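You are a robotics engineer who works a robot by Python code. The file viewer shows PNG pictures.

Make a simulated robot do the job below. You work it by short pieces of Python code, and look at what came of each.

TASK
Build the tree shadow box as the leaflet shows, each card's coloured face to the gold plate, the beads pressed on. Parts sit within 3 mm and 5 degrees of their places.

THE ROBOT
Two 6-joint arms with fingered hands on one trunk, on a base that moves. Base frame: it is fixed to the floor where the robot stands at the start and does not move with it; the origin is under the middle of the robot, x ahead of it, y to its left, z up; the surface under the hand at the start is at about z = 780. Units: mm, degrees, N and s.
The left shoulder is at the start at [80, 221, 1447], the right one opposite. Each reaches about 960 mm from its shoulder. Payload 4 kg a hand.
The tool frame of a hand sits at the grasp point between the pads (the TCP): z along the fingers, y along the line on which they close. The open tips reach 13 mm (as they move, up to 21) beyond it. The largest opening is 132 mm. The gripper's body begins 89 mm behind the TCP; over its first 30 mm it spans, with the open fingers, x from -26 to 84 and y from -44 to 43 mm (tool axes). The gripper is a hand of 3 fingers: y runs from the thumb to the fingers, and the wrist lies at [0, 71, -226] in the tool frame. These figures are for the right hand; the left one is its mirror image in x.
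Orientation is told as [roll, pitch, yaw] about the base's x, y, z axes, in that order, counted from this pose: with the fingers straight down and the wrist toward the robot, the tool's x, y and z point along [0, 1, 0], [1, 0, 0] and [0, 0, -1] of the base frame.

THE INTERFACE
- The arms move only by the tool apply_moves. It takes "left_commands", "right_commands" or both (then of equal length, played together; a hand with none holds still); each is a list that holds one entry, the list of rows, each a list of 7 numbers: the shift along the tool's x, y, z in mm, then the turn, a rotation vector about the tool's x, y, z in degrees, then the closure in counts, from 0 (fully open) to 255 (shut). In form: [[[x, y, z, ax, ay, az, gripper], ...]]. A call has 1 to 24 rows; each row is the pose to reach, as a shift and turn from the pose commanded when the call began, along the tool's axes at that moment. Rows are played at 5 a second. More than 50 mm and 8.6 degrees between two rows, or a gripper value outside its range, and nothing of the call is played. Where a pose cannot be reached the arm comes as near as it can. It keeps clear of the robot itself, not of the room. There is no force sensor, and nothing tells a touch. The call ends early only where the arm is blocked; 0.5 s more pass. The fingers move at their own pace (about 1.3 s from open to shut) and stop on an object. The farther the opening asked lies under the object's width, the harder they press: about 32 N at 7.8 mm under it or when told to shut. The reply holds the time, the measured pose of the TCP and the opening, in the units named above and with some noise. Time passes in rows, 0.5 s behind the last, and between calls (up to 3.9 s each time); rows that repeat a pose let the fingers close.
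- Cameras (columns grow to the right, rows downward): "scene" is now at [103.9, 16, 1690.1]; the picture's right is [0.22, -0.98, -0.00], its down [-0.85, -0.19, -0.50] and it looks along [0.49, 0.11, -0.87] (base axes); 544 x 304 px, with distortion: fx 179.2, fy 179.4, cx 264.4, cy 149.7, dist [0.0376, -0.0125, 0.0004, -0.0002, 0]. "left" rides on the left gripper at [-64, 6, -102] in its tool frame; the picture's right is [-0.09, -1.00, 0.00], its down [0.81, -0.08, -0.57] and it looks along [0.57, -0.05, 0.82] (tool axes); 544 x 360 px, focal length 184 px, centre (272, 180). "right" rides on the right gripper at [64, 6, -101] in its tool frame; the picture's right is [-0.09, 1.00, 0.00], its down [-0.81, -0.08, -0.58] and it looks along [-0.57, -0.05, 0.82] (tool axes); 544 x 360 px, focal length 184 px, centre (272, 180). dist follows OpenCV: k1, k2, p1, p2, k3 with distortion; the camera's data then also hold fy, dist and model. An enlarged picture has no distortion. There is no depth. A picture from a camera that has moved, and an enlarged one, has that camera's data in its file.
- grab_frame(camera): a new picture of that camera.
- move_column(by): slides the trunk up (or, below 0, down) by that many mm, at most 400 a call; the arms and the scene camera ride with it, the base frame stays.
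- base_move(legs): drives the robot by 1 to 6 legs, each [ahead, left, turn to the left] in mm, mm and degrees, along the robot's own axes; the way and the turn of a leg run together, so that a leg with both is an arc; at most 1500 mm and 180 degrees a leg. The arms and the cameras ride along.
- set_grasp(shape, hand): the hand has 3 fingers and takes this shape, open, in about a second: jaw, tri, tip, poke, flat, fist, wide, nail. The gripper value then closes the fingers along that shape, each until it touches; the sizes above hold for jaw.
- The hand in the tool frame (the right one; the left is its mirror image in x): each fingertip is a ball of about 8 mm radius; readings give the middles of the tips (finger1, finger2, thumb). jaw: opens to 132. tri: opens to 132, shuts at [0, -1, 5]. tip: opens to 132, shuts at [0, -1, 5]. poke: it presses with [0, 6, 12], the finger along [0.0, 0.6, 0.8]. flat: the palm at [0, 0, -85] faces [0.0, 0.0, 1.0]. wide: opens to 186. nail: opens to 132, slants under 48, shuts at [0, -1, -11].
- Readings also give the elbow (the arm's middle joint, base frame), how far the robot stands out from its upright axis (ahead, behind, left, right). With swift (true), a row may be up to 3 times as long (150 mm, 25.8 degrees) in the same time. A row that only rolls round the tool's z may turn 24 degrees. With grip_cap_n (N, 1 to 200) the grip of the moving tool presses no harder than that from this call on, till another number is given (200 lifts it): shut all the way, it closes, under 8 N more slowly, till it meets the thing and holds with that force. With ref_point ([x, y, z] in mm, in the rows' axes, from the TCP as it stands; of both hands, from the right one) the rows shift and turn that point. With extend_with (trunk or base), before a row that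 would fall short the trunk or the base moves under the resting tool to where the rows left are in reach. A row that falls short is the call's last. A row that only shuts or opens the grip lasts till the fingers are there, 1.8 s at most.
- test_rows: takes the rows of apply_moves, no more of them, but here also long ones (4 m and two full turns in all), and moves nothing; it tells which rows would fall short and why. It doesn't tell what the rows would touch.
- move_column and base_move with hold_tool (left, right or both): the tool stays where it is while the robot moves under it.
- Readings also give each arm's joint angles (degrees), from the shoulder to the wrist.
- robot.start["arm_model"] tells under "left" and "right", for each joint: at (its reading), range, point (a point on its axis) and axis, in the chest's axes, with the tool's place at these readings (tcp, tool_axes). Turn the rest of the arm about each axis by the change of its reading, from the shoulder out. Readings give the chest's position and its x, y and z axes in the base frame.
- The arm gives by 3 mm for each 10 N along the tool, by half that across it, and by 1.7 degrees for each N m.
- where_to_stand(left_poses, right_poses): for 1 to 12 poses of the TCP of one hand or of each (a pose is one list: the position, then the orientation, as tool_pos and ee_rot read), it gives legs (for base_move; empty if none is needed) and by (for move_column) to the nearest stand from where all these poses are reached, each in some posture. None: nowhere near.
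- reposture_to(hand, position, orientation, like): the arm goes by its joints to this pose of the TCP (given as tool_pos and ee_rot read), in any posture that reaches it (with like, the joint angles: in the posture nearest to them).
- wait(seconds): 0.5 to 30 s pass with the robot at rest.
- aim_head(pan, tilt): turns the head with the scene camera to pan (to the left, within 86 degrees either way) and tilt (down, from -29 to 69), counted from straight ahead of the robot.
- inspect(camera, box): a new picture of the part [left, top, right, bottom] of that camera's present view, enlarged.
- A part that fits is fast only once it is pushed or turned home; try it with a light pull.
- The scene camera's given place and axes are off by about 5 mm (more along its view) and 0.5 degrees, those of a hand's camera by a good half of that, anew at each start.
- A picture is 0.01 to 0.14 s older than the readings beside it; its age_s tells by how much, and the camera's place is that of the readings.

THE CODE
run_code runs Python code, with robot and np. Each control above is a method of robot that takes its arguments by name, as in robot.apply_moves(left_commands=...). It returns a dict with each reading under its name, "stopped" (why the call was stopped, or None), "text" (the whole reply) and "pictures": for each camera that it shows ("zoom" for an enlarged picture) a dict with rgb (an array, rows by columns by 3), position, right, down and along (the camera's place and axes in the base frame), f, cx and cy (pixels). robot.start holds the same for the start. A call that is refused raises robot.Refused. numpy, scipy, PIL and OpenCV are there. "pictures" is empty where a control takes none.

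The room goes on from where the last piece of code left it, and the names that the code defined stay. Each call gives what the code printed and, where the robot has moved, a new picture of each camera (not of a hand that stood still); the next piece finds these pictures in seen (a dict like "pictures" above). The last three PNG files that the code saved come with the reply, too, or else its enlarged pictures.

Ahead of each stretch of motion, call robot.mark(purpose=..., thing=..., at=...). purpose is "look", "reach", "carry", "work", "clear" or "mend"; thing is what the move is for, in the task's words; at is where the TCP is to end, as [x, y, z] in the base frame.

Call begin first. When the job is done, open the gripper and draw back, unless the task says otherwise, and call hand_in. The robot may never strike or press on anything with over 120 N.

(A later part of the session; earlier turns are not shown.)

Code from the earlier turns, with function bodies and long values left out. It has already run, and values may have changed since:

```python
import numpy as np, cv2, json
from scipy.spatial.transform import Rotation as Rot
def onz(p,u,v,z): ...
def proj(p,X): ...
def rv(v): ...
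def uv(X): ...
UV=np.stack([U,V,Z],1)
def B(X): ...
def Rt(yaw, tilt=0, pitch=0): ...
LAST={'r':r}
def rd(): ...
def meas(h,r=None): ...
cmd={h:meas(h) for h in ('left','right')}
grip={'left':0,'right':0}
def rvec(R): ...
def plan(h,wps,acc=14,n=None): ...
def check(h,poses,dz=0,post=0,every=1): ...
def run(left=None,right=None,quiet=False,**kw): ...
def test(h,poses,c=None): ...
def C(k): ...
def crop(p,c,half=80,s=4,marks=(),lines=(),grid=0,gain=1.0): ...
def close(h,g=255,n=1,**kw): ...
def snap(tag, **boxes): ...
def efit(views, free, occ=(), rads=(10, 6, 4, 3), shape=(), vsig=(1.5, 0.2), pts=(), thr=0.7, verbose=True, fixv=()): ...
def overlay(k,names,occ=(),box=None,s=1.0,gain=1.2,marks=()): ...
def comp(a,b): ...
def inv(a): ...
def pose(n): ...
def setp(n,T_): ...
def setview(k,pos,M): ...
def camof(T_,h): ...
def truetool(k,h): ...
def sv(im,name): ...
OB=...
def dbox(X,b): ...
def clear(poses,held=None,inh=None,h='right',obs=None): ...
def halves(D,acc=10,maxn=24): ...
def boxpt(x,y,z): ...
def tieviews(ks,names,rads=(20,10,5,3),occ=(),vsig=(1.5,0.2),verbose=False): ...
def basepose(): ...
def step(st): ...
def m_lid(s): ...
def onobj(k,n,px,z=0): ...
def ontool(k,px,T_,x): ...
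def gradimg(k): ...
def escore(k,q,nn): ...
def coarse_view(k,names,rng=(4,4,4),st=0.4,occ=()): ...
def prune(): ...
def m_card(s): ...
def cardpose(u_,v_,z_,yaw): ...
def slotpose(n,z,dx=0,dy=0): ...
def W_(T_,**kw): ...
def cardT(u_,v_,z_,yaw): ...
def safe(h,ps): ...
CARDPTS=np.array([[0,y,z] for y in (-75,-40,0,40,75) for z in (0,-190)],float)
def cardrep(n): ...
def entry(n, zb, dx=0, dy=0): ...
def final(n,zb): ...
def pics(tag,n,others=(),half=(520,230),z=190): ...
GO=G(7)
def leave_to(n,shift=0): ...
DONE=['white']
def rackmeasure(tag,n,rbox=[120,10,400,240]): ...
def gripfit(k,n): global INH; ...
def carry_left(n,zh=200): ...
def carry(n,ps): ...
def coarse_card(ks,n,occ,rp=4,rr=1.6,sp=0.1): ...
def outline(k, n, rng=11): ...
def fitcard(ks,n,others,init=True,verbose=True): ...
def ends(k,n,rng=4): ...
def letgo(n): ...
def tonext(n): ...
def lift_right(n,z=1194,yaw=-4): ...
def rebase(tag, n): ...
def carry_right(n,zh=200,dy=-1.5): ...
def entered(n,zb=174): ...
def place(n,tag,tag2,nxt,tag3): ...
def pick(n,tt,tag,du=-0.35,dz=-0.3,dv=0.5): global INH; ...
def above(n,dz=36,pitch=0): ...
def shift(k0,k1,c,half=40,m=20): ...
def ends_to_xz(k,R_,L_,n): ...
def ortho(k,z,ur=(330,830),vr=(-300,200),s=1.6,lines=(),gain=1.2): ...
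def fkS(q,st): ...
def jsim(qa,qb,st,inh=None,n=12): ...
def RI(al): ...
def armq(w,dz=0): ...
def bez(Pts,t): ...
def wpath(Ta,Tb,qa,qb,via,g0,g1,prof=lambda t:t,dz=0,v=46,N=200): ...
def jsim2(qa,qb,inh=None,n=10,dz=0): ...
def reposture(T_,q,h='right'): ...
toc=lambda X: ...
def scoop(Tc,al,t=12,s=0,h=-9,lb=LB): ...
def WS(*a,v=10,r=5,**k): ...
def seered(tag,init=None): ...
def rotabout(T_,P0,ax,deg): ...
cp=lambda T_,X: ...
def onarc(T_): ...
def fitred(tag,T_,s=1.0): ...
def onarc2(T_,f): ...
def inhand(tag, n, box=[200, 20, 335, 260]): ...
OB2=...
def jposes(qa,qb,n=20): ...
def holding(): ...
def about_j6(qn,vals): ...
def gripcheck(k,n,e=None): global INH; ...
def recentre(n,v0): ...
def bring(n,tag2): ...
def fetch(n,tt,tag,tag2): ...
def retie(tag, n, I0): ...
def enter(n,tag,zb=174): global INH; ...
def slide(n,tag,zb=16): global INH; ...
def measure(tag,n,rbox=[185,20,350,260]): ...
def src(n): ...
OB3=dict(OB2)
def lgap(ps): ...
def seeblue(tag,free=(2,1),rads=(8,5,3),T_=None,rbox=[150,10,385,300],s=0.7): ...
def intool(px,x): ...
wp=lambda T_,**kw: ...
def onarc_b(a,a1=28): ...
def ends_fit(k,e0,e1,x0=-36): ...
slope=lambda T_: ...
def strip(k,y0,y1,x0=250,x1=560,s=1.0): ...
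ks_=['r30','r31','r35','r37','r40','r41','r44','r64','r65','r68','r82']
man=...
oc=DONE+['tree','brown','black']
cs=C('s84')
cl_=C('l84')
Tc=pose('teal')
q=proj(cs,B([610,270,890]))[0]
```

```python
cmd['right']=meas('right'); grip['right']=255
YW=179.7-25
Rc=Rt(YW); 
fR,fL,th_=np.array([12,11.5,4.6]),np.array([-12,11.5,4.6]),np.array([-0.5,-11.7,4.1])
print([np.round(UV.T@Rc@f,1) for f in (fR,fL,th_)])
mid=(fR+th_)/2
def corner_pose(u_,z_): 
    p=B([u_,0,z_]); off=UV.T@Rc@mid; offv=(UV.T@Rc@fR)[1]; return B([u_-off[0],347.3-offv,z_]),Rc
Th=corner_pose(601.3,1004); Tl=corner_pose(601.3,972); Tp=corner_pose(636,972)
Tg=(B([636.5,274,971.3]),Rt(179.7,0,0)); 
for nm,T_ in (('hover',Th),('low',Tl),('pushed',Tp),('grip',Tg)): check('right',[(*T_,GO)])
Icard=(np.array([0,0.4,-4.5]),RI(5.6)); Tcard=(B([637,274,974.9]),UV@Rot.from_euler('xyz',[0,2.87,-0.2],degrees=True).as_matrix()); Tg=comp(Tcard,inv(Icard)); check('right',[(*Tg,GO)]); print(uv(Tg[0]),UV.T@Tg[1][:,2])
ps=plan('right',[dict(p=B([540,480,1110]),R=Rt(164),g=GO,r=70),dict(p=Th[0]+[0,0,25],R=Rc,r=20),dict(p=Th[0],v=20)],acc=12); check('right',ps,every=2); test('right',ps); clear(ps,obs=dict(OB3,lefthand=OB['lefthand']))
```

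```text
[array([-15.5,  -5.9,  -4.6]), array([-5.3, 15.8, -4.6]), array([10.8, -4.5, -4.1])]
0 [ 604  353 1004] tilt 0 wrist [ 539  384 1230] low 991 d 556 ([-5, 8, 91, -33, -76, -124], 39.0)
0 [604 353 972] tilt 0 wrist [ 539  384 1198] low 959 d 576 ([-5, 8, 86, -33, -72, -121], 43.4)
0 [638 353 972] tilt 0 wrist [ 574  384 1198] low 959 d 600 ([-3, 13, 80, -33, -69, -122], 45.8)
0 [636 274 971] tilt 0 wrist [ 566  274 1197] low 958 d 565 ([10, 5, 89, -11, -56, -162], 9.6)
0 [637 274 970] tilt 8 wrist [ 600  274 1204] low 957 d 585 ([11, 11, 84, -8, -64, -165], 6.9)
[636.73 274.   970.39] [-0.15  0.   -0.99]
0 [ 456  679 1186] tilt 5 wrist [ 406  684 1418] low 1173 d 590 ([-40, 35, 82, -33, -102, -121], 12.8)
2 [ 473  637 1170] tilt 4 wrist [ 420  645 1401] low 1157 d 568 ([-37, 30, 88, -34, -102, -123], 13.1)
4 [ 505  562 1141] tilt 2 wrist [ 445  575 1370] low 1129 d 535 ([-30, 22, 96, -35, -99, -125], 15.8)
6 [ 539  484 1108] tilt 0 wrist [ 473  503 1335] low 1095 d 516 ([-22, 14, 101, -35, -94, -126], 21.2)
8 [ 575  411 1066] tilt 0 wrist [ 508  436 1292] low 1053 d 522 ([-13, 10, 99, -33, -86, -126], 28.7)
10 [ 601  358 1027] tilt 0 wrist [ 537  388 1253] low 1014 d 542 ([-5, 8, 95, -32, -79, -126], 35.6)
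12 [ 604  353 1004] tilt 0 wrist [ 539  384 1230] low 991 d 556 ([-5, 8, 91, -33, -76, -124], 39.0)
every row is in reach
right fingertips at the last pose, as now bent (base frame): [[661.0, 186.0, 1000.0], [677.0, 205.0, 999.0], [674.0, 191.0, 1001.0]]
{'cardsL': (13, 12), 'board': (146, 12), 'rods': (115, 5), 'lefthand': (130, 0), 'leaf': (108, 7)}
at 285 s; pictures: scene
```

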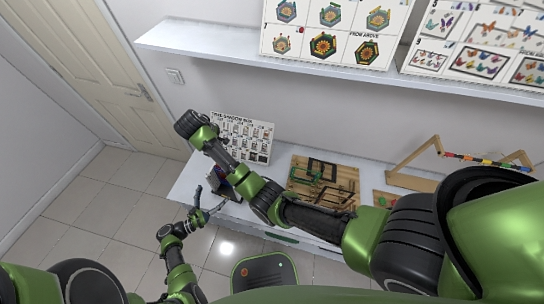

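```python
robot.mark(purpose='mend',thing='teal card',at=[float(x) for x in Tl[0]])
run(right=ps)
def seeteal(tag,free=([1.5,1,.3],[.1,1,.5]),rads=(6,3),rbox=[120,10,400,240],T_=None,s=0.85):
    prune(); ks=snap(tag,right=rbox,scene=[275,140,345,205]); k='r'+tag; setview(k,*camof(cmd['right'],'right'))
    if T_ is not None: setp('teal',T_)
    print(coarse_view(k,['green','lid','tree'],occ=['teal','brown','black'],rng=(5,5,5),st=0.5))
    efit({k:['green','lid','tree']},{},occ=['teal','brown','black'],rads=(8,4,3),vsig=(2.5,0.25),verbose=False)
    print(' | '.join('%s %d/%d %.2f'%(m[1],(np.abs(e)<1).sum(),len(e),np.median(np.abs(e))) for m,e in LAST['M'] if len(e)))
    tt=truetool(k,'right'); print('tool',uv(tt[0]),UV.T@(tt[0]-cmd['right'][0]),UV.T@rvec(tt[1]@cmd['right'][1].T))
    efit({k:['teal','green']},{'teal':free,'green':([1,.5,.1],[.1,.4,.3])},rads=rads,fixv=[k])
    print([np.round(uv(cp(pose('teal'),x)),1) for x in ((0,75,0),(0,-75,0),(0,75,-190),(0,-75,-190))],'green topL',np.round(uv(cp(pose('green'),(0,75,0))),1))
    print('tips',[np.round(uv(cp(tt,f)),1) for f in rd()['right_fingertips']])
    sv(overlay(k,['teal','green','lid','tree'],s=s),'a.png'); c=C('s'+tag); H_,W0_=c['rgb'].shape[:2]; sv(crop(c,(W0_//2,H_//2),(W0_//2,H_//2),2.2),'b.png'); return tt
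tt=seeteal('85')
```

```text
right uv [ 603.31  353.65 1002.9 ] err [-0.36  0.41 -1.1 ] rot err [ 0.13  0.05 -0.1 ] open 6.5 q [  -4.8    8.2   90.8  -32.6  -75.6 -123.6]
t 289.3 chest z 1578.9 stopped None
(array([-1.5, -1. , -3. ]), 0.72, 0.27)
green 19/45 1.44 | lid 51/51 0.18 | tree 1/5 1.58
tool [ 601.94  350.66 1002.65] [-1.72 -2.58 -1.35] [ 0.53 -0.07 -0.01]
r85/teal n=23 in=20 med=0.05 | r85/green n=51 in=39 med=0.36
r85 [-0.04 -3.96 -1.38 -0.45  0.11 -0.02]
teal [600.48 274.19 973.47] [ 0.01 -8.27 -0.24] sd [0.23 0.68 0.3  0.1  0.07 0.1 ]
green [599.39 262.79 975.4 ] [-0.01 -1.23 -0.31] sd [0.06 0.16 0.1  0.08 0.03 0.08]
[array([600.8, 349.2, 973.5]), array([600.2, 199.2, 973.5]), array([628.1, 349.1, 785.5]), array([627.5, 199.1, 785.4])] green topL [599.8 337.8 975.4]
tips [array([586.8, 343.8, 996.8]), array([597.1, 366.2, 998.4]), array([612.8, 345.6, 999.4])]
at 289 s; pictures: scene, right, a.png, b.png
```

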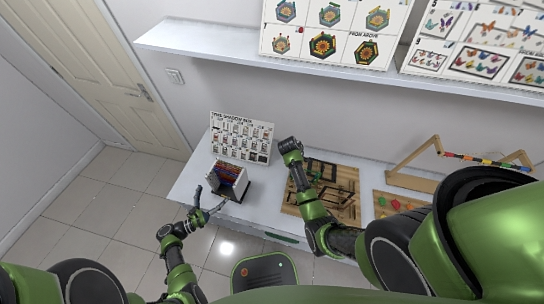

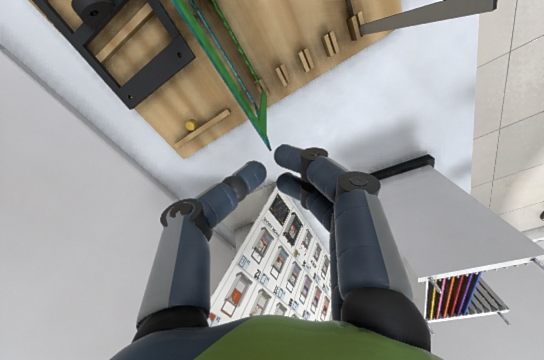

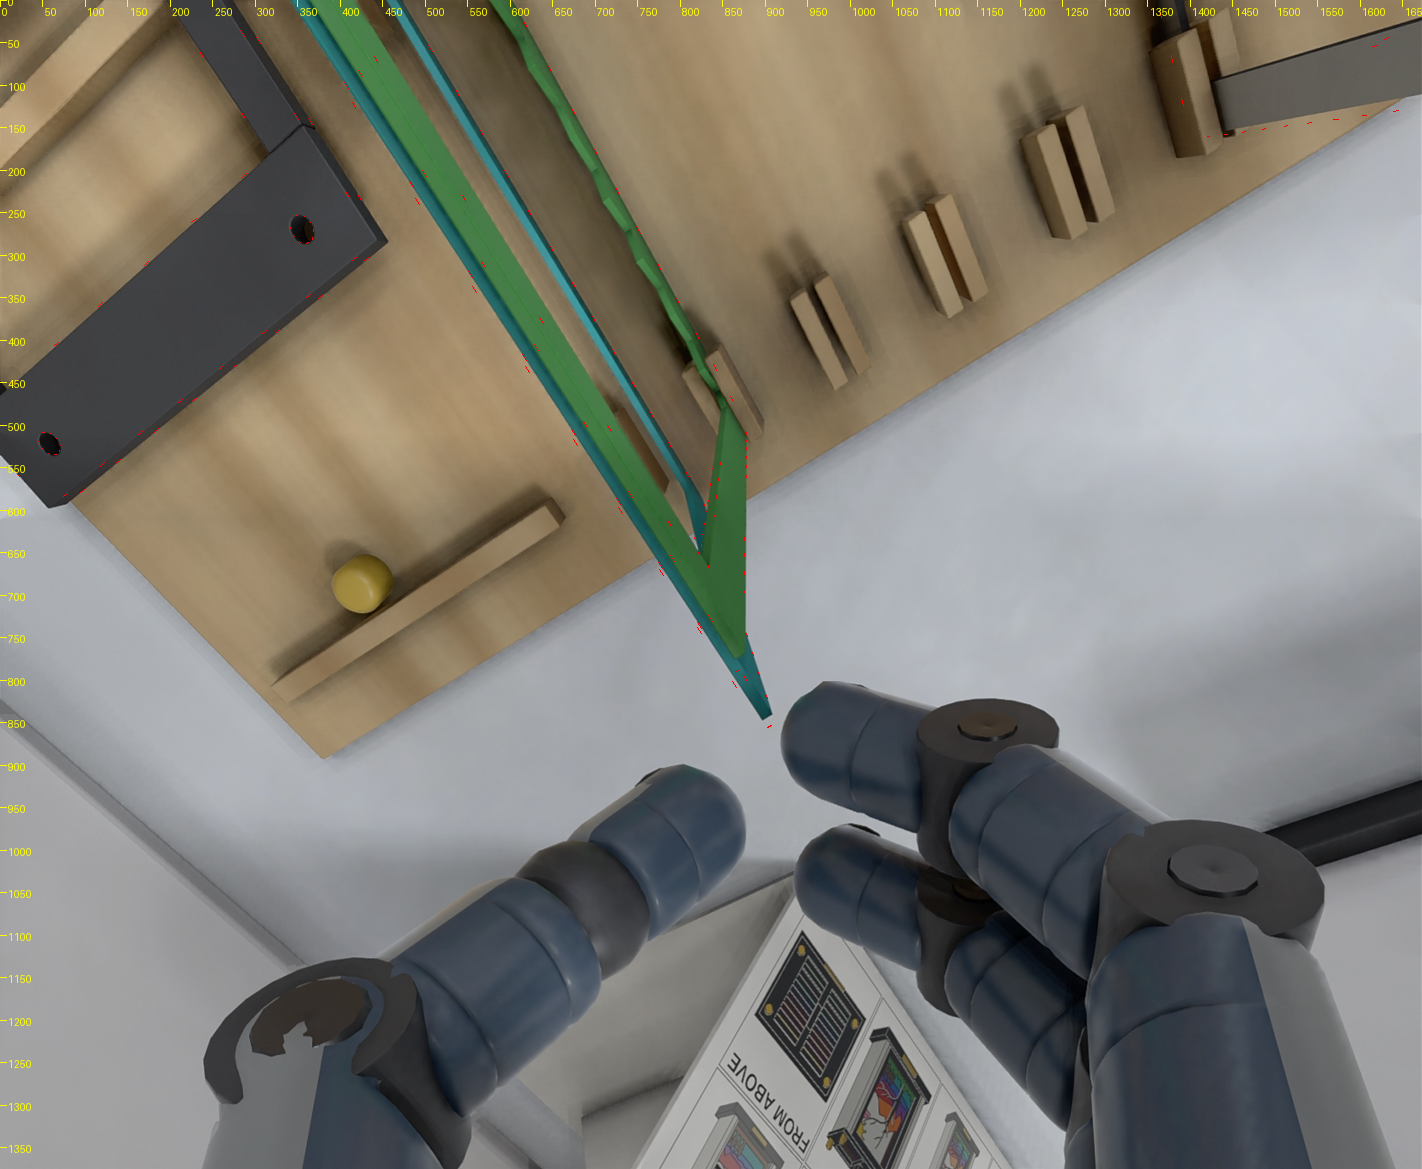

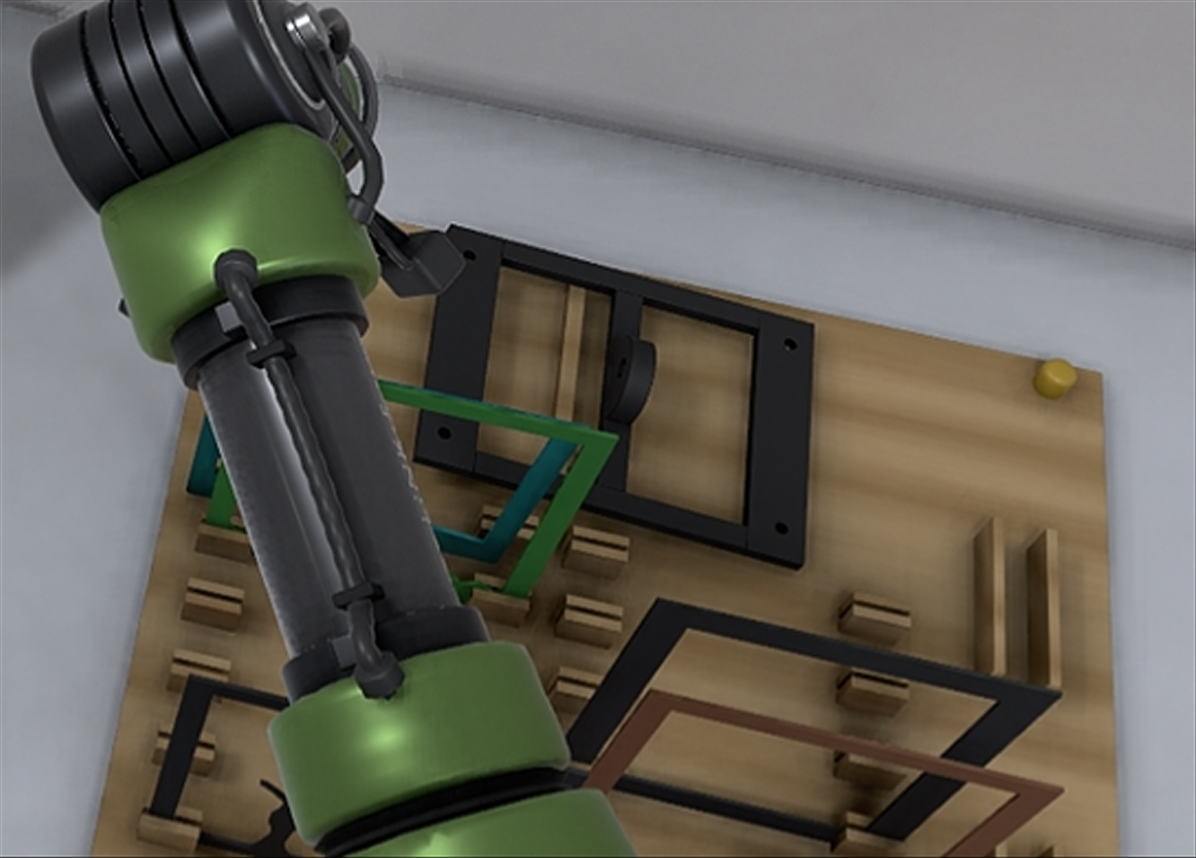

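```python
k='r85'; c=C(k); sv(crop(c,(880,800),(90,90),5,grid=20),'a.png')
setview(k,*camof(meas('right'),'right')); c=C(k)
print('by readings: teal',uv(onz(c,902,842,973.5)),'green',uv(onz(c,869,771,975.4)))
efit({k:['lid']},{},rads=(10,5,3),vsig=(2,0.12),verbose=True); c=C(k); t_=truetool(k,'right'); print('lid tie: teal',uv(onz(c,902,842,973.5)),'green',uv(onz(c,869,771,975.4)),'tool',uv(t_[0]),UV.T@rvec(t_[1]@cmd['right'][1].T))
efit({k:['lid','teal','green']},{},rads=(5,3),vsig=(2,0.15),pts=[(k,'teal',(0,74.9,0),np.array([902,842.]))]*3+[(k,'green',(0,74.9,0),np.array([869,771.]))]*2+[(k,'lid',(sx*52,82,0),np.array(px,float)) for sx,px in ((1,(57,521)),(-1,(355,269)))]*2)
c=C(k); tt=truetool(k,'right'); print('all: teal',uv(onz(c,902,842,973.5)),'green',uv(onz(c,869,771,975.4)),'tool',uv(tt[0]),UV.T@rvec(tt[1]@cmd['right'][1].T))
```

```text
by readings: teal [601.62 350.14 973.5 ] green [599.63 338.57 975.4 ]
r85/lid n=51 in=51 med=0.16
r85 [ 0.58 -1.31 -0.44  0.05  0.04 -0.02]
lid tie: teal [600.69 348.84 973.5 ] green [598.72 337.28 975.4 ] tool [ 602.46  352.42 1002.79] [ 0.07  0.14 -0.06]
r85/lid n=51 in=46 med=0.40 | r85/teal n=27 in=23 med=0.46 | r85/green n=55 in=36 med=0.66
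pts [[3.1, -1.1], [3.1, -1.1], [3.1, -1.1], [-2.7, 3.0], [-2.7, 3.0], [0.7, 1.0], [0.8, -0.1], [0.7, 1.0], [0.8, -0.1]]
r85 [ 0.12 -0.56  0.46  0.25  0.06  0.01]
all: teal [601.24 349.   973.5 ] green [599.29 337.51 975.4 ] tool [ 603.2   352.89 1002.25] [-0.08  0.27 -0.06]
at 289 s; pictures: a.png
```

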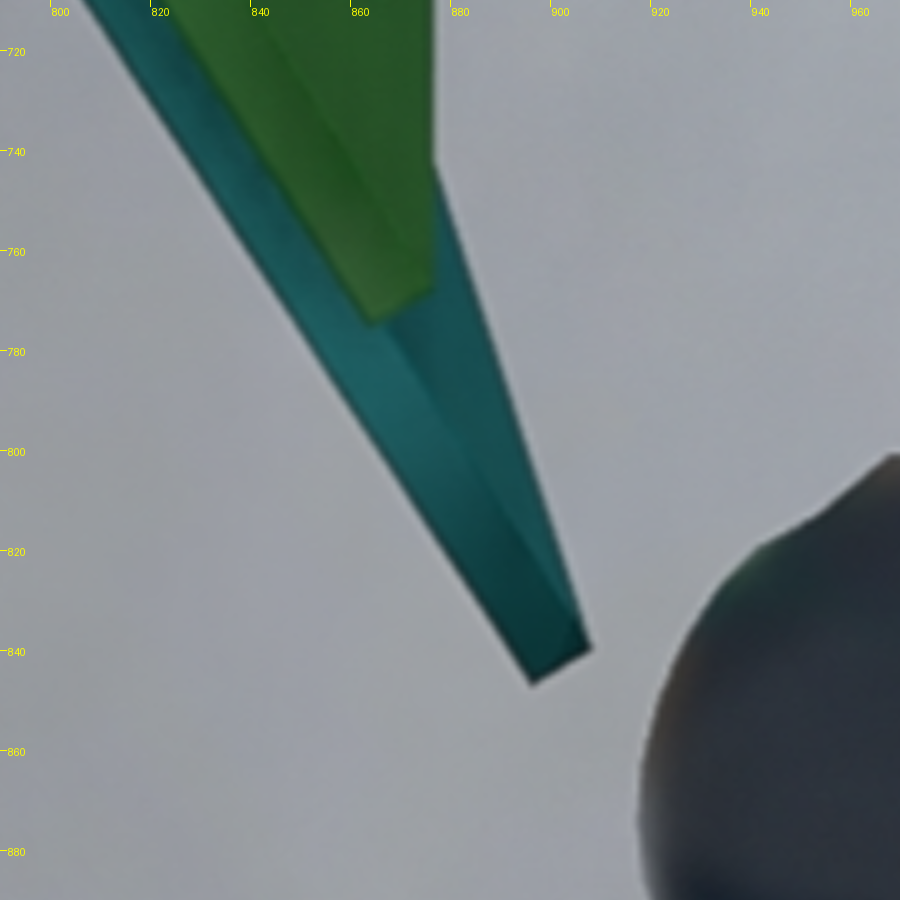

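```python
cmd['right']=t_
pl_=B([603.4,353.0,972]); pp_=B([637.5,352.6,972])
ps=plan('right',[dict(p=pl_+[0,0,12],R=Rc,v=14,r=4),dict(p=pl_,v=8,r=2),dict(p=pp_,v=8)],acc=6); check('right',ps,every=2); safe('right',ps); run(right=ps)
Tt=(B([631,274.1,975.1]),UV@Rot.from_euler('xyz',[0,1.0,-0.2],degrees=True).as_matrix())
prune(); ks=snap('86',right=[120,10,400,240],scene=[275,140,345,205],left=[330,100,480,220]); k='r86'; setview(k,*camof(meas('right'),'right')); setp('teal',Tt)
efit({k:['lid']},{},occ=['teal','green'],rads=(10,5,3),vsig=(2,0.12),verbose=True); tt=truetool(k,'right'); print('tool',uv(tt[0]),'tips',[np.round(uv(cp(tt,f)),1) for f in rd()['right_fingertips']])
sv(overlay(k,['teal','green','lid'],s=0.85),'a.png'); c=C('l86'); H_,W0_=c['rgb'].shape[:2]; sv(crop(c,(W0_//2,H_//2),(W0_//2,H_//2),1.2),'b.png')
```

```text
0 [ 603  353 1000] tilt 0 wrist [ 539  383 1226] low 987 d 558 ([-5, 8, 91, -33, -76, -124], 39.4)
2 [603 353 980] tilt 0 wrist [ 539  383 1206] low 967 d 571 ([-5, 8, 87, -33, -73, -122], 42.2)
4 [611 353 972] tilt 0 wrist [ 547  383 1198] low 959 d 582 ([-4, 9, 85, -33, -71, -121], 43.9)
6 [627 353 972] tilt 0 wrist [ 563  383 1198] low 959 d 592 ([-3, 11, 82, -33, -70, -122], 45.0)
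8 [638 353 972] tilt 0 wrist [ 573  383 1198] low 959 d 599 ([-3, 13, 80, -33, -69, -122], 45.8)
right uv [636.92 353.81 972.  ] err [-0.58  1.21  0.  ] rot err [ 0.18  0.14 -0.1 ] open 6.5 q [  -2.8   13.1   79.4  -33.   -69.1 -121.7]
t 291.4 chest z 1578.9 stopped None
r86/lid n=34 in=33 med=0.27
r86 [ 0.5  -2.47 -1.74  0.08 -0.02  0.04]
tool [635.91 353.52 971.99] tips [array([620.7, 346.7, 966.2]), array([631.1, 369.1, 967.6]), array([646.8, 348.5, 968.8])]
at 291 s; pictures: scene, right, a.png, b.png
```

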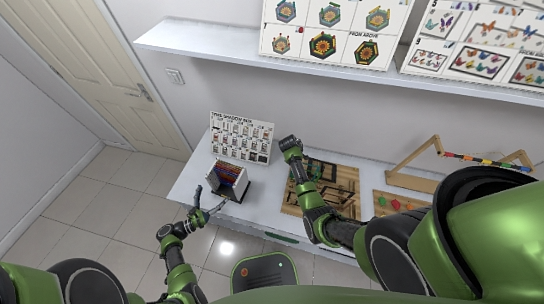

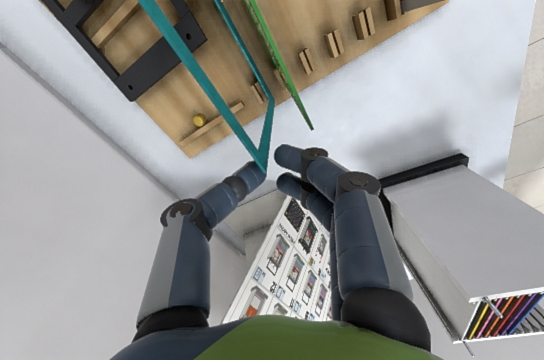

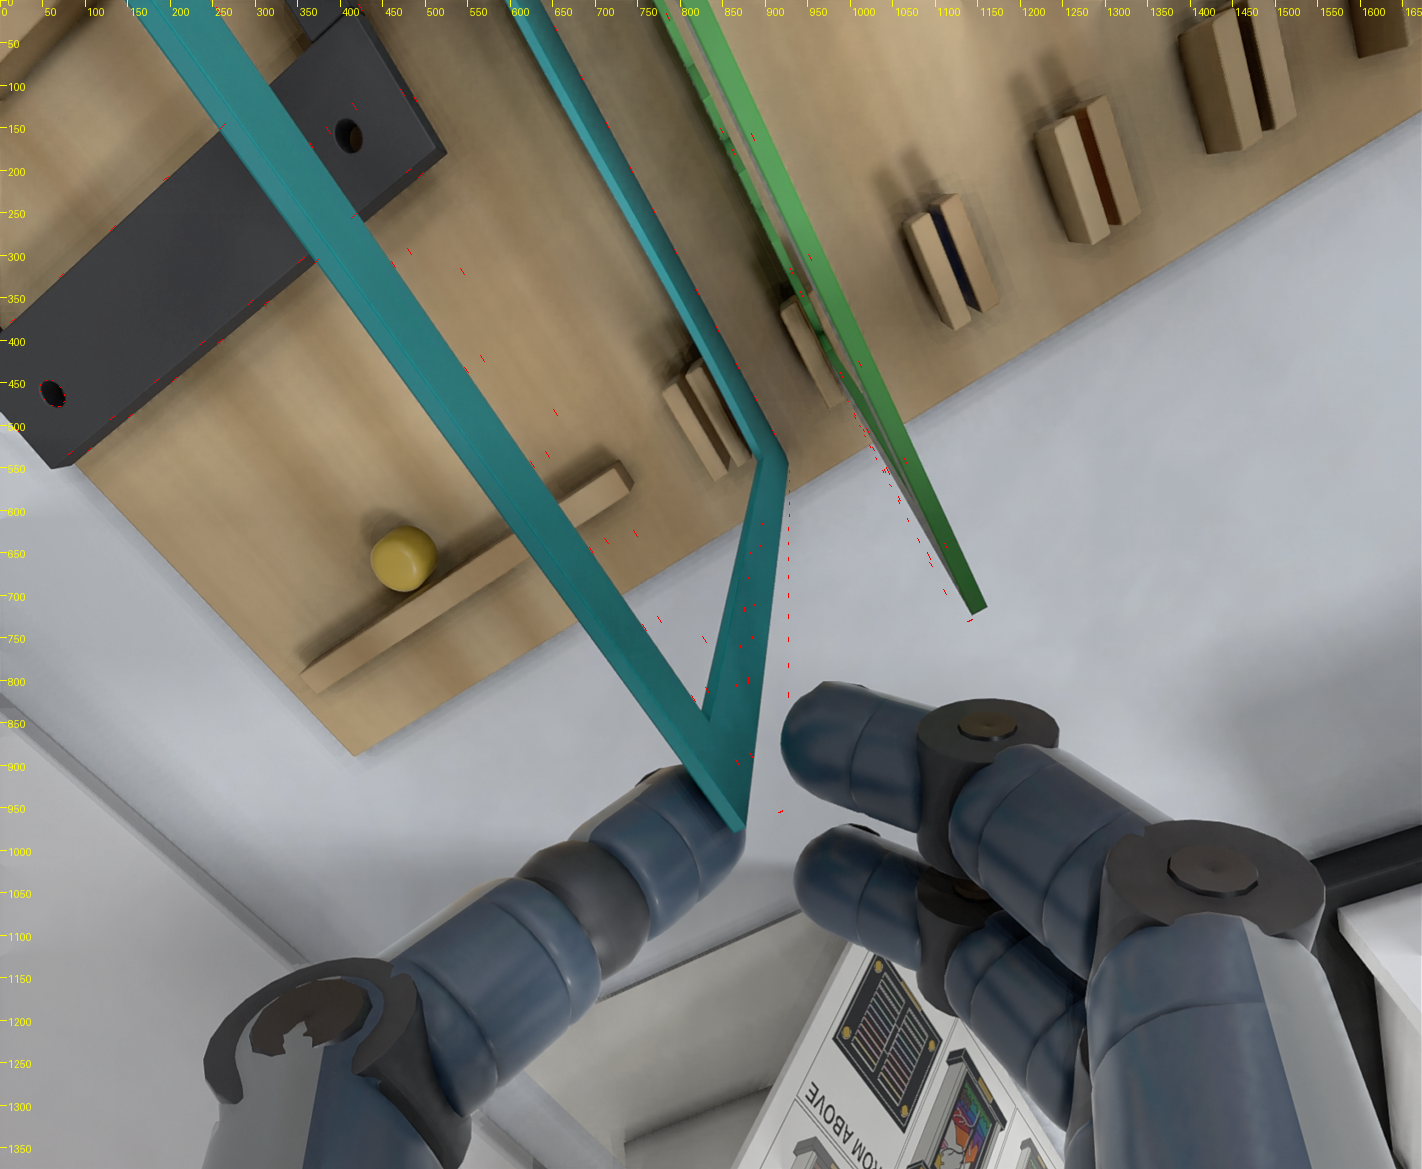

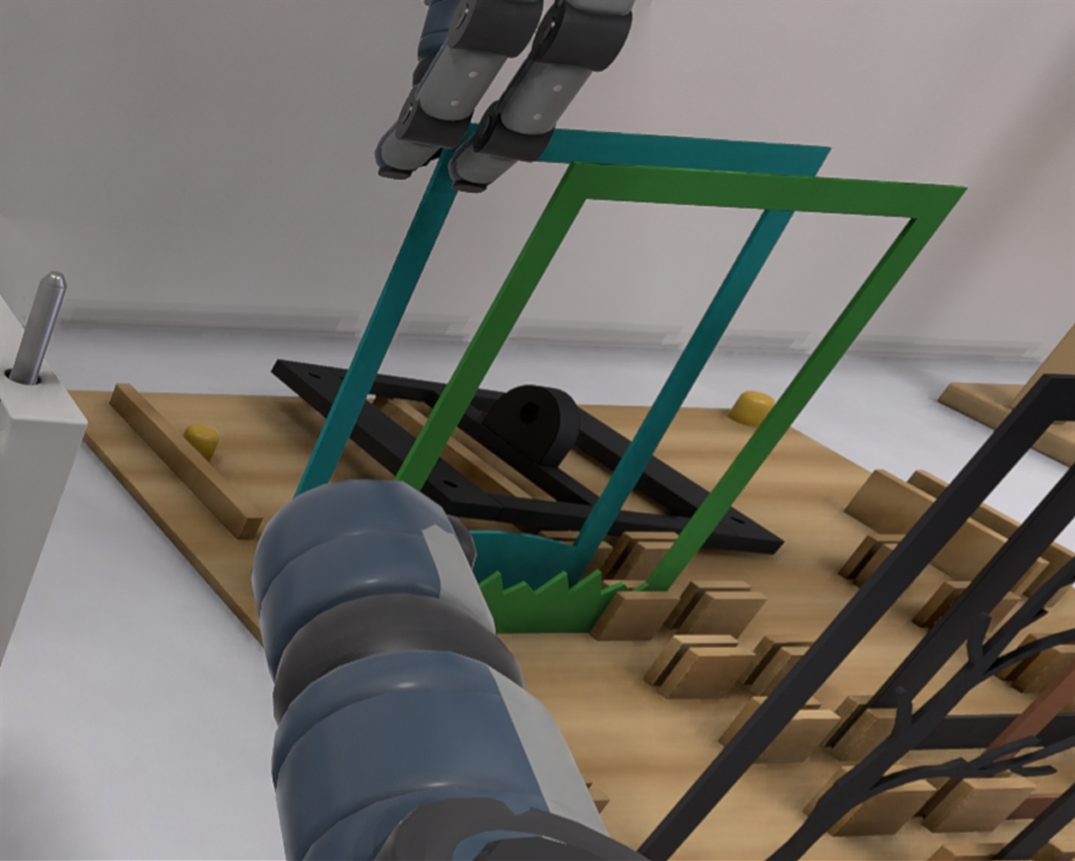

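```python
cmd['right']=tt
Rend=Tg[1]; Rmid=Rt(179.7)@rv(rvec(Rt(179.7).T@Rend)*0.25)
ps=plan('right',[dict(p=B([635.6,344.5,972]),R=Rmid,v=30,r=6),dict(p=B([636.5,274.3,971.1]),R=Rend,v=18)],acc=8); check('right',ps,every=2); safe('right',ps)
for p,R,g in ps: print([np.round(uv(p+R@f),1).tolist() for f in (fR,fL,th_)])
run(right=ps)
prune(); ks=snap('87',right=[120,10,400,260]); k='r87'; setview(k,*camof(meas('right'),'right'))
efit({k:['lid']},{},occ=['teal','green'],rads=(10,5,3),vsig=(2,0.12),verbose=True); tt=truetool(k,'right'); print('tool',uv(tt[0]),'tips',[np.round(uv(cp(tt,f)),1) for f in rd()['right_fingertips']])
setp('teal',(B([638.5,274.1,974.9]),UV@Rot.from_euler('xyz',[0,3.3,-0.2],degrees=True).as_matrix()))
sv(overlay(k,['teal','green','lid'],s=0.85),'a.png')
```

```text
0 [636 353 972] tilt 0 wrist [ 572  383 1198] low 959 d 598 ([-3, 13, 80, -33, -69, -123], 45.9)
2 [636 351 972] tilt 1 wrist [ 571  374 1199] low 959 d 594 ([-2, 12, 81, -30, -66, -129], 43.0)
4 [636 348 972] tilt 1 wrist [ 571  359 1200] low 959 d 589 ([0, 11, 83, -23, -62, -141], 31.2)
6 [636 343 972] tilt 2 wrist [ 573  344 1201] low 959 d 585 ([2, 10, 84, -16, -60, -153], 19.1)
8 [636 308 972] tilt 5 wrist [ 587  308 1203] low 958 d 583 ([7, 10, 84, -12, -62, -159], 12.5)
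10 [636 278 971] tilt 8 wrist [ 598  279 1205] low 957 d 584 ([11, 11, 84, -8, -64, -164], 7.6)
11 [636 274 971] tilt 8 wrist [ 600  274 1205] low 957 d 585 ([11, 11, 84, -8, -64, -165], 7.0)
[[620.4, 347.2, 967.4], [630.4, 369.0, 967.4], [646.7, 348.9, 967.8]]
[[620.6, 345.9, 967.5], [629.8, 368.0, 967.5], [646.8, 348.5, 967.8]]
[[621.0, 343.8, 967.5], [628.9, 366.5, 967.5], [647.0, 348.0, 967.8]]
[[621.5, 341.0, 967.6], [627.6, 364.2, 967.6], [647.2, 347.2, 967.7]]
[[622.3, 337.9, 967.7], [626.3, 361.6, 967.7], [647.2, 346.4, 967.6]]
[[623.1, 335.0, 967.8], [625.0, 358.9, 967.7], [647.2, 345.6, 967.5]]
[[623.8, 331.2, 967.8], [624.1, 355.2, 967.8], [647.2, 343.5, 967.4]]
[[624.0, 313.3, 967.9], [624.1, 337.3, 967.9], [647.2, 325.7, 966.9]]
[[624.1, 295.7, 968.0], [624.2, 319.7, 968.0], [647.3, 308.1, 966.3]]
[[624.3, 278.3, 968.1], [624.4, 302.3, 968.1], [647.4, 290.7, 965.8]]
[[624.4, 266.5, 968.2], [624.5, 290.5, 968.2], [647.5, 278.9, 965.4]]
[[624.4, 262.3, 968.2], [624.5, 286.3, 968.2], [647.5, 274.8, 965.3]]
right uv [639.48 275.07 970.6 ] err [ 2.98  0.77 -0.5 ] rot err [-0.   -0.17 -0.1 ] open 6.5 q [  11.1   11.    83.3   -8.1  -63.3 -164.6]
t 294.2 chest z 1578.9 stopped None
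r87/lid n=49 in=41 med=0.20
r87 [ 1.15 -0.99 -0.39  0.01 -0.02  0.02]
tool [637.7  273.94 970.39] tips [array([626.1, 261.3, 966.2]), array([626.2, 286. , 967.6]), array([649.1, 274. , 965.5])]
at 294 s; pictures: scene, right, a.png
```

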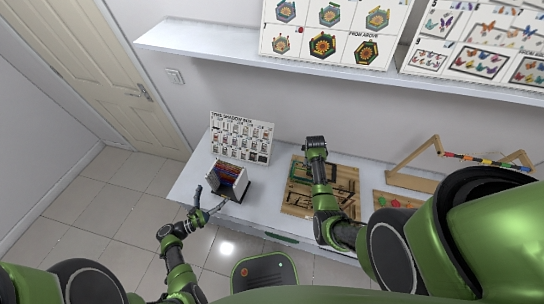

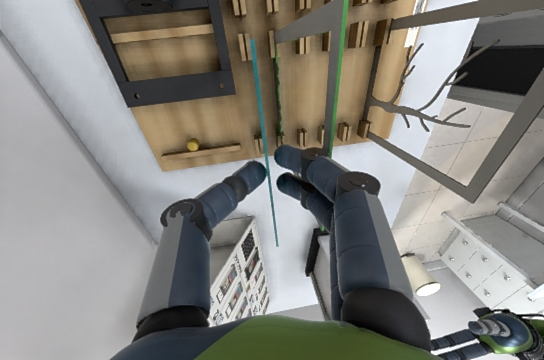

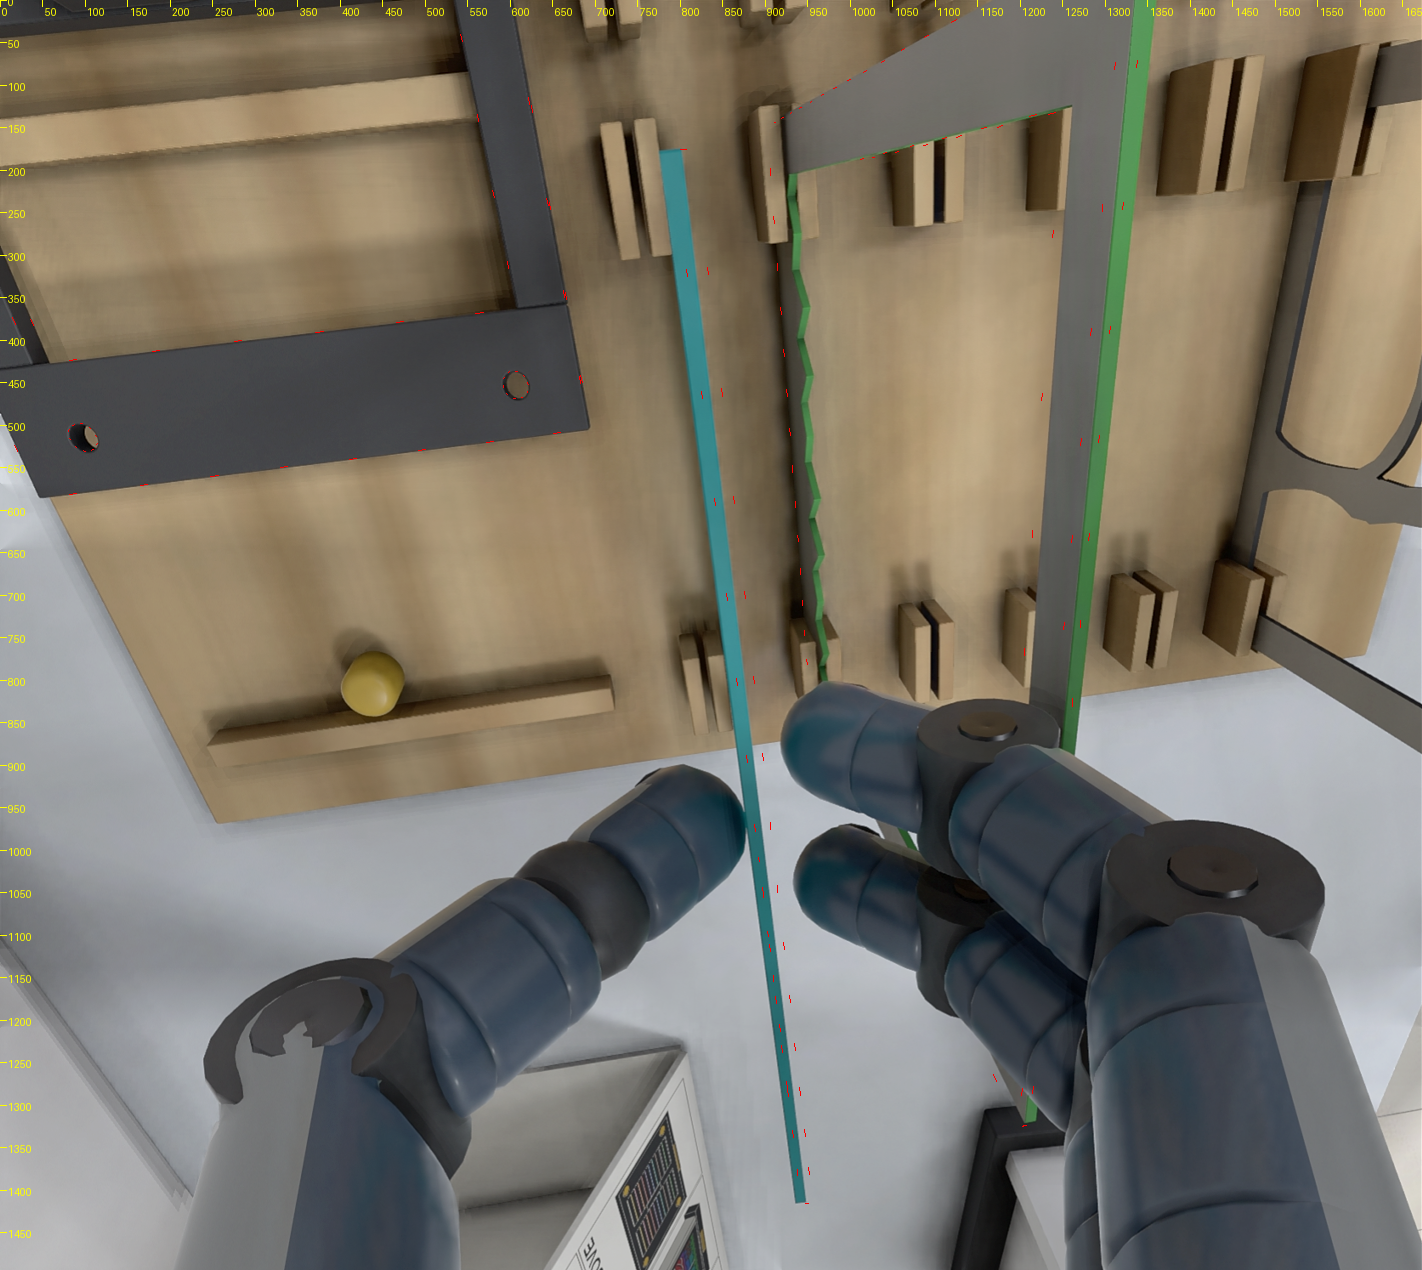

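```python
print(ends_fit('r87',(790,176),(941,1414),0))
print('blue scoop, upright',ends_fit('r78',(393,365),(480,1246)))
```

```text
[-0.07 -1.28 -4.48  0.01]
blue scoop, upright [-35.94  -0.13  -5.05   0.68]
at 294 s; pictures: none, as the robot has not moved
```

```python
cmd['right']=tt; close('right',255); print(rd()['right_fingertips'])
def topends(k,guess,rng=45):
    # the two ends of the held card's top edge in a hand picture, each searched on a few parallel lines
    c=C(k); T_=comp(cmd['right'],guess); out=[]
    for sy in (-1,1):
        a,b=proj(c,np.array([cp(T_,(0,sy*74.9,0)),cp(T_,(0,sy*66,0))])); d=(a-b)/np.linalg.norm(a-b); nn=np.array([-d[1],d[0]]); out.append((a,d,nn))
    return out
def endpic(tag,guess,name='a.png'):
    prune(); k=snap(tag,right=[200,20,335,260])[0]; setview(k,*camof(cmd['right'],'right')); c=C(k); E=topends(k,guess)
    sv(np.hstack([crop(c,np.round(a),(45,45),5,grid=20,marks=[(a,'red')]) for a,d,nn in E]+[cv2.resize(strip(k,740,1100,240,600),(450,450))]),name); return k
g0=(np.array([0,0.2,-4.8]),RI(5.6)); k=endpic('88',g0)
setp('teal',comp(cmd['right'],g0)); e=ends(k,'teal',4); x=ends_fit(k,e[0][3],e[1][3],0); print(np.round(e[0][3]),np.round(e[1][3]),x,holding())
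assert -6.2<x[2]<-3
INH=(x[:3],Rot.from_euler('xyz',[180,6.2,-90+x[3]],degrees=True).as_matrix())
robot.mark(purpose='carry',thing='teal card',at=[float(v_) for v_ in comp(final('teal',20),inv(INH))[0]])
ps=plan('right',[dict(p=cmd['right'][0]+[0,0,45],v=16)],acc=6); run(right=ps)
k=endpic('89',INH,'b.png'); setp('teal',comp(cmd['right'],INH)); e=ends(k,'teal',4); x=ends_fit(k,e[0][3],e[1][3],0); print(np.round(e[0][3]),np.round(e[1][3]),x,holding(),rd()['right_fingertips'])
```

```text
right uv [639.55 275.2  970.9 ] err [1.86 1.26 0.51] rot err [ 0.2   0.11 -0.03] open 0.4 q [  11.1   11.    83.3   -8.1  -63.3 -164.6]
t 295.4 chest z 1578.9 stopped None
[[11.8, 6.5, 5.2], [-11.8, 6.7, 5.2], [-0.2, -6.9, 2.9]]
[331. 114.] [ 472. 1352.] [-0.09  0.15 -4.12 -0.  ] 13.5
right uv [ 638.96  273.49 1016.  ] err [ 1.26 -0.44  0.61] rot err [ 0.2   0.11 -0.03] open 0.4 q [  11.2   11.1   90.5   -7.7  -70.6 -165.8]
t 297.0 chest z 1578.9 stopped None
[331. 114.] [ 471. 1343.] [-0.03  0.05 -2.66 -0.  ] 13.5 [[11.8, 6.5, 5.2], [-11.8, 6.7, 5.2], [-0.2, -6.9, 2.9]]
at 297 s; pictures: scene, right, a.png, b.png
```

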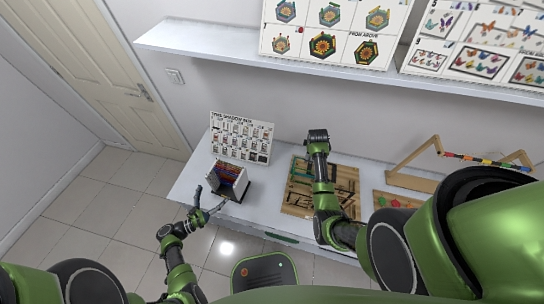

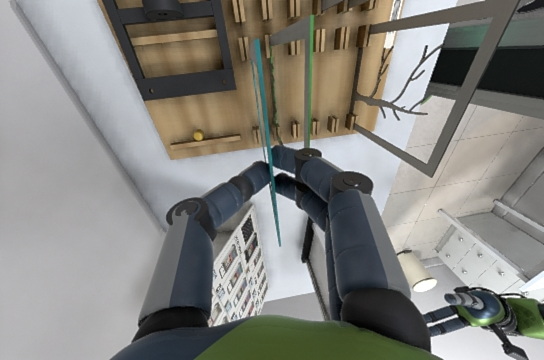

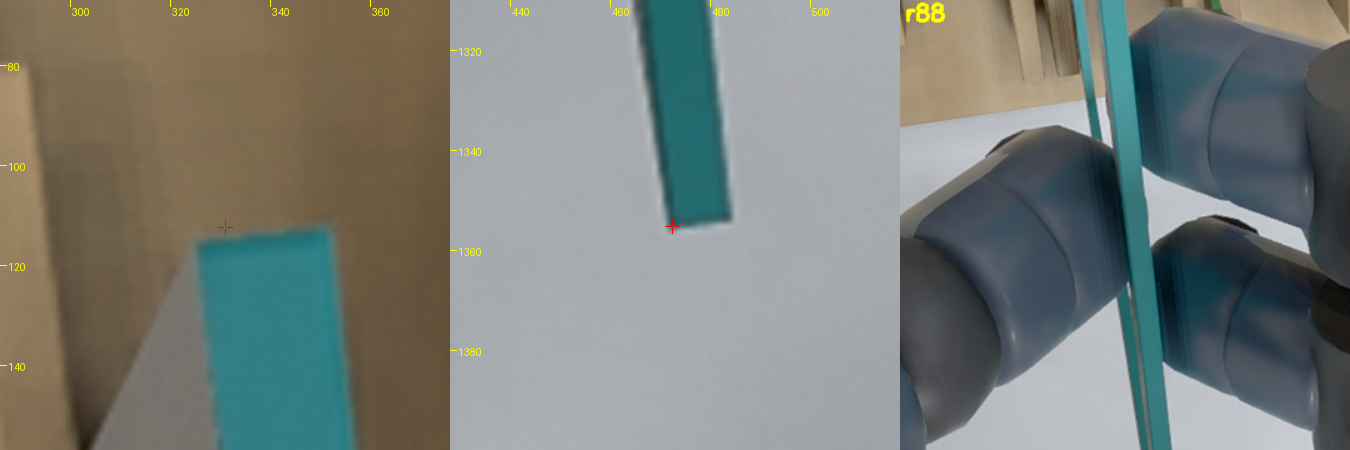

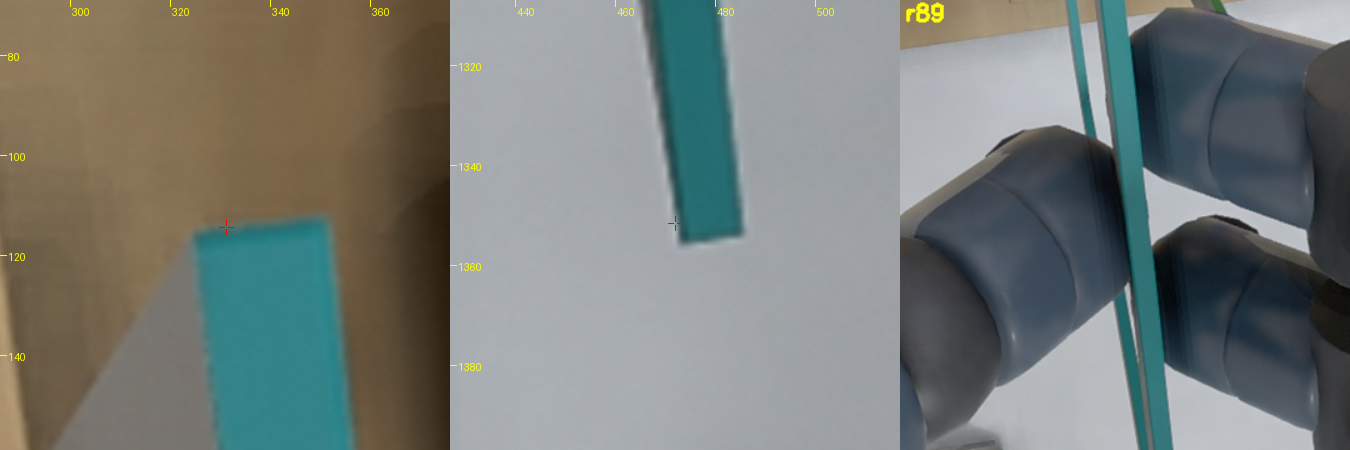

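```python
x=ends_fit('r89',(338,114),(479,1354.5),0); print(x)
INH=(x[:3],Rot.from_euler('xyz',[180,6.8,-90+x[3]],degrees=True).as_matrix())
n='teal'; q=uv(comp(cmd['right'],INH)[0]); s=uv(slotpose(n,0)[0])
ps=plan('right',[W_(cardT(q[0]-1,q[1]+10,1110,-0.3),v=30,r=50),W_(cardT(612,440,1205,-3),r=50,v=40),W_(cardT(s[0],s[1],1211,-6.71),r=12,v=40),W_(final(n,200),v=10)],acc=9)
OB5=dict(OB2,cardsL=([452,185,780],[601,339,977]),leaf=OB['leaf'],rods=([400,590,780],[545,780,991])); clear(ps,CARDPTS,INH,obs=OB5); check('right',ps,every=3); safe('right',ps)
run(right=ps); print(holding()); ks=measure('90',n)
```

```text
[-0.13  0.92 -4.64 -0.19]
{'cardsR': (103, 0), 'cardsL': (18, 7), 'board': (0, 0), 'shelf': (51, 8), 'leaf': (82, 7), 'rods': (8, 19)}
0 [ 638  274 1020] tilt 8 wrist [ 599  275 1254] low 1007 d 555 ([11, 11, 91, -8, -72, -166], 6.0)
3 [ 637  284 1081] tilt 7 wrist [ 595  285 1314] low 1068 d 521 ([10, 12, 100, -8, -81, -166], 6.2)
6 [ 625  360 1152] tilt 7 wrist [ 581  362 1385] low 1139 d 501 ([0, 18, 104, -14, -92, -158], 13.9)
9 [ 598  460 1199] tilt 7 wrist [ 555  463 1432] low 1186 d 512 ([-12, 25, 102, -21, -100, -149], 15.0)
12 [ 538  557 1203] tilt 7 wrist [ 494  561 1436] low 1190 d 532 ([-25, 29, 97, -27, -103, -137], 11.6)
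15 [ 478  650 1205] tilt 7 wrist [ 435  655 1438] low 1192 d 574 ([-36, 35, 87, -31, -105, -126], 10.2)
18 [ 456  685 1190] tilt 7 wrist [ 412  691 1422] low 1177 d 598 ([-40, 37, 80, -32, -103, -120], 12.1)
19 [ 456  685 1185] tilt 7 wrist [ 412  691 1418] low 1172 d 599 ([-40, 37, 80, -32, -102, -120], 12.6)
right uv [ 455.31  685.16 1186.8 ] err [-0.2  -0.27  1.58] rot err [ 0.12 -0.01 -0.02] open 0.0 q [ -39.6   36.5   80.3  -32.  -102.5 -119.9]
t 302.2 chest z 1579.0 stopped None
13.4
[0.62, 0.77, 0.66] l/base 11/18 0.39 | l/wL 74/82 0.45 | l/wR 60/83 0.46 | s/base 12/14 0.39 | s/wL 77/80 0.15 | s/wR 16/40 1.69 | r/base 10/22 1.12 | r/wL 46/68 0.54 | r/wR 21/44 1.09
tool [-1.49  0.49  2.14] [-0.12  0.   -0.24] view [ 1.29  0.3  -0.01  0.09 -0.18  0.18]
outline n=52 in=50 med=0.04 ends [  0.1 -23.6  -0.2   9.4]
teal {'botL': [-2.95, 73.08, 201.85], 'botR': [-3.95, -76.72, 202.57], 'top': [-1.54, -0.93, 392.0]} angles [-0.27  0.57 -0.39]
l 29/31 0.19 | s 3/3 0.53 | r 24/39 0.65
inh [ 1.17  0.87 -4.8 ] [179.91   6.26 -89.93]
teal {'botL': [-2.57, 73.15, 202.0], 'botR': [-3.87, -76.64, 202.62], 'top': [-1.47, -0.98, 392.1]} angles [-0.24  0.53 -0.5 ]
at 302 s; pictures: scene, right, a.png
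```

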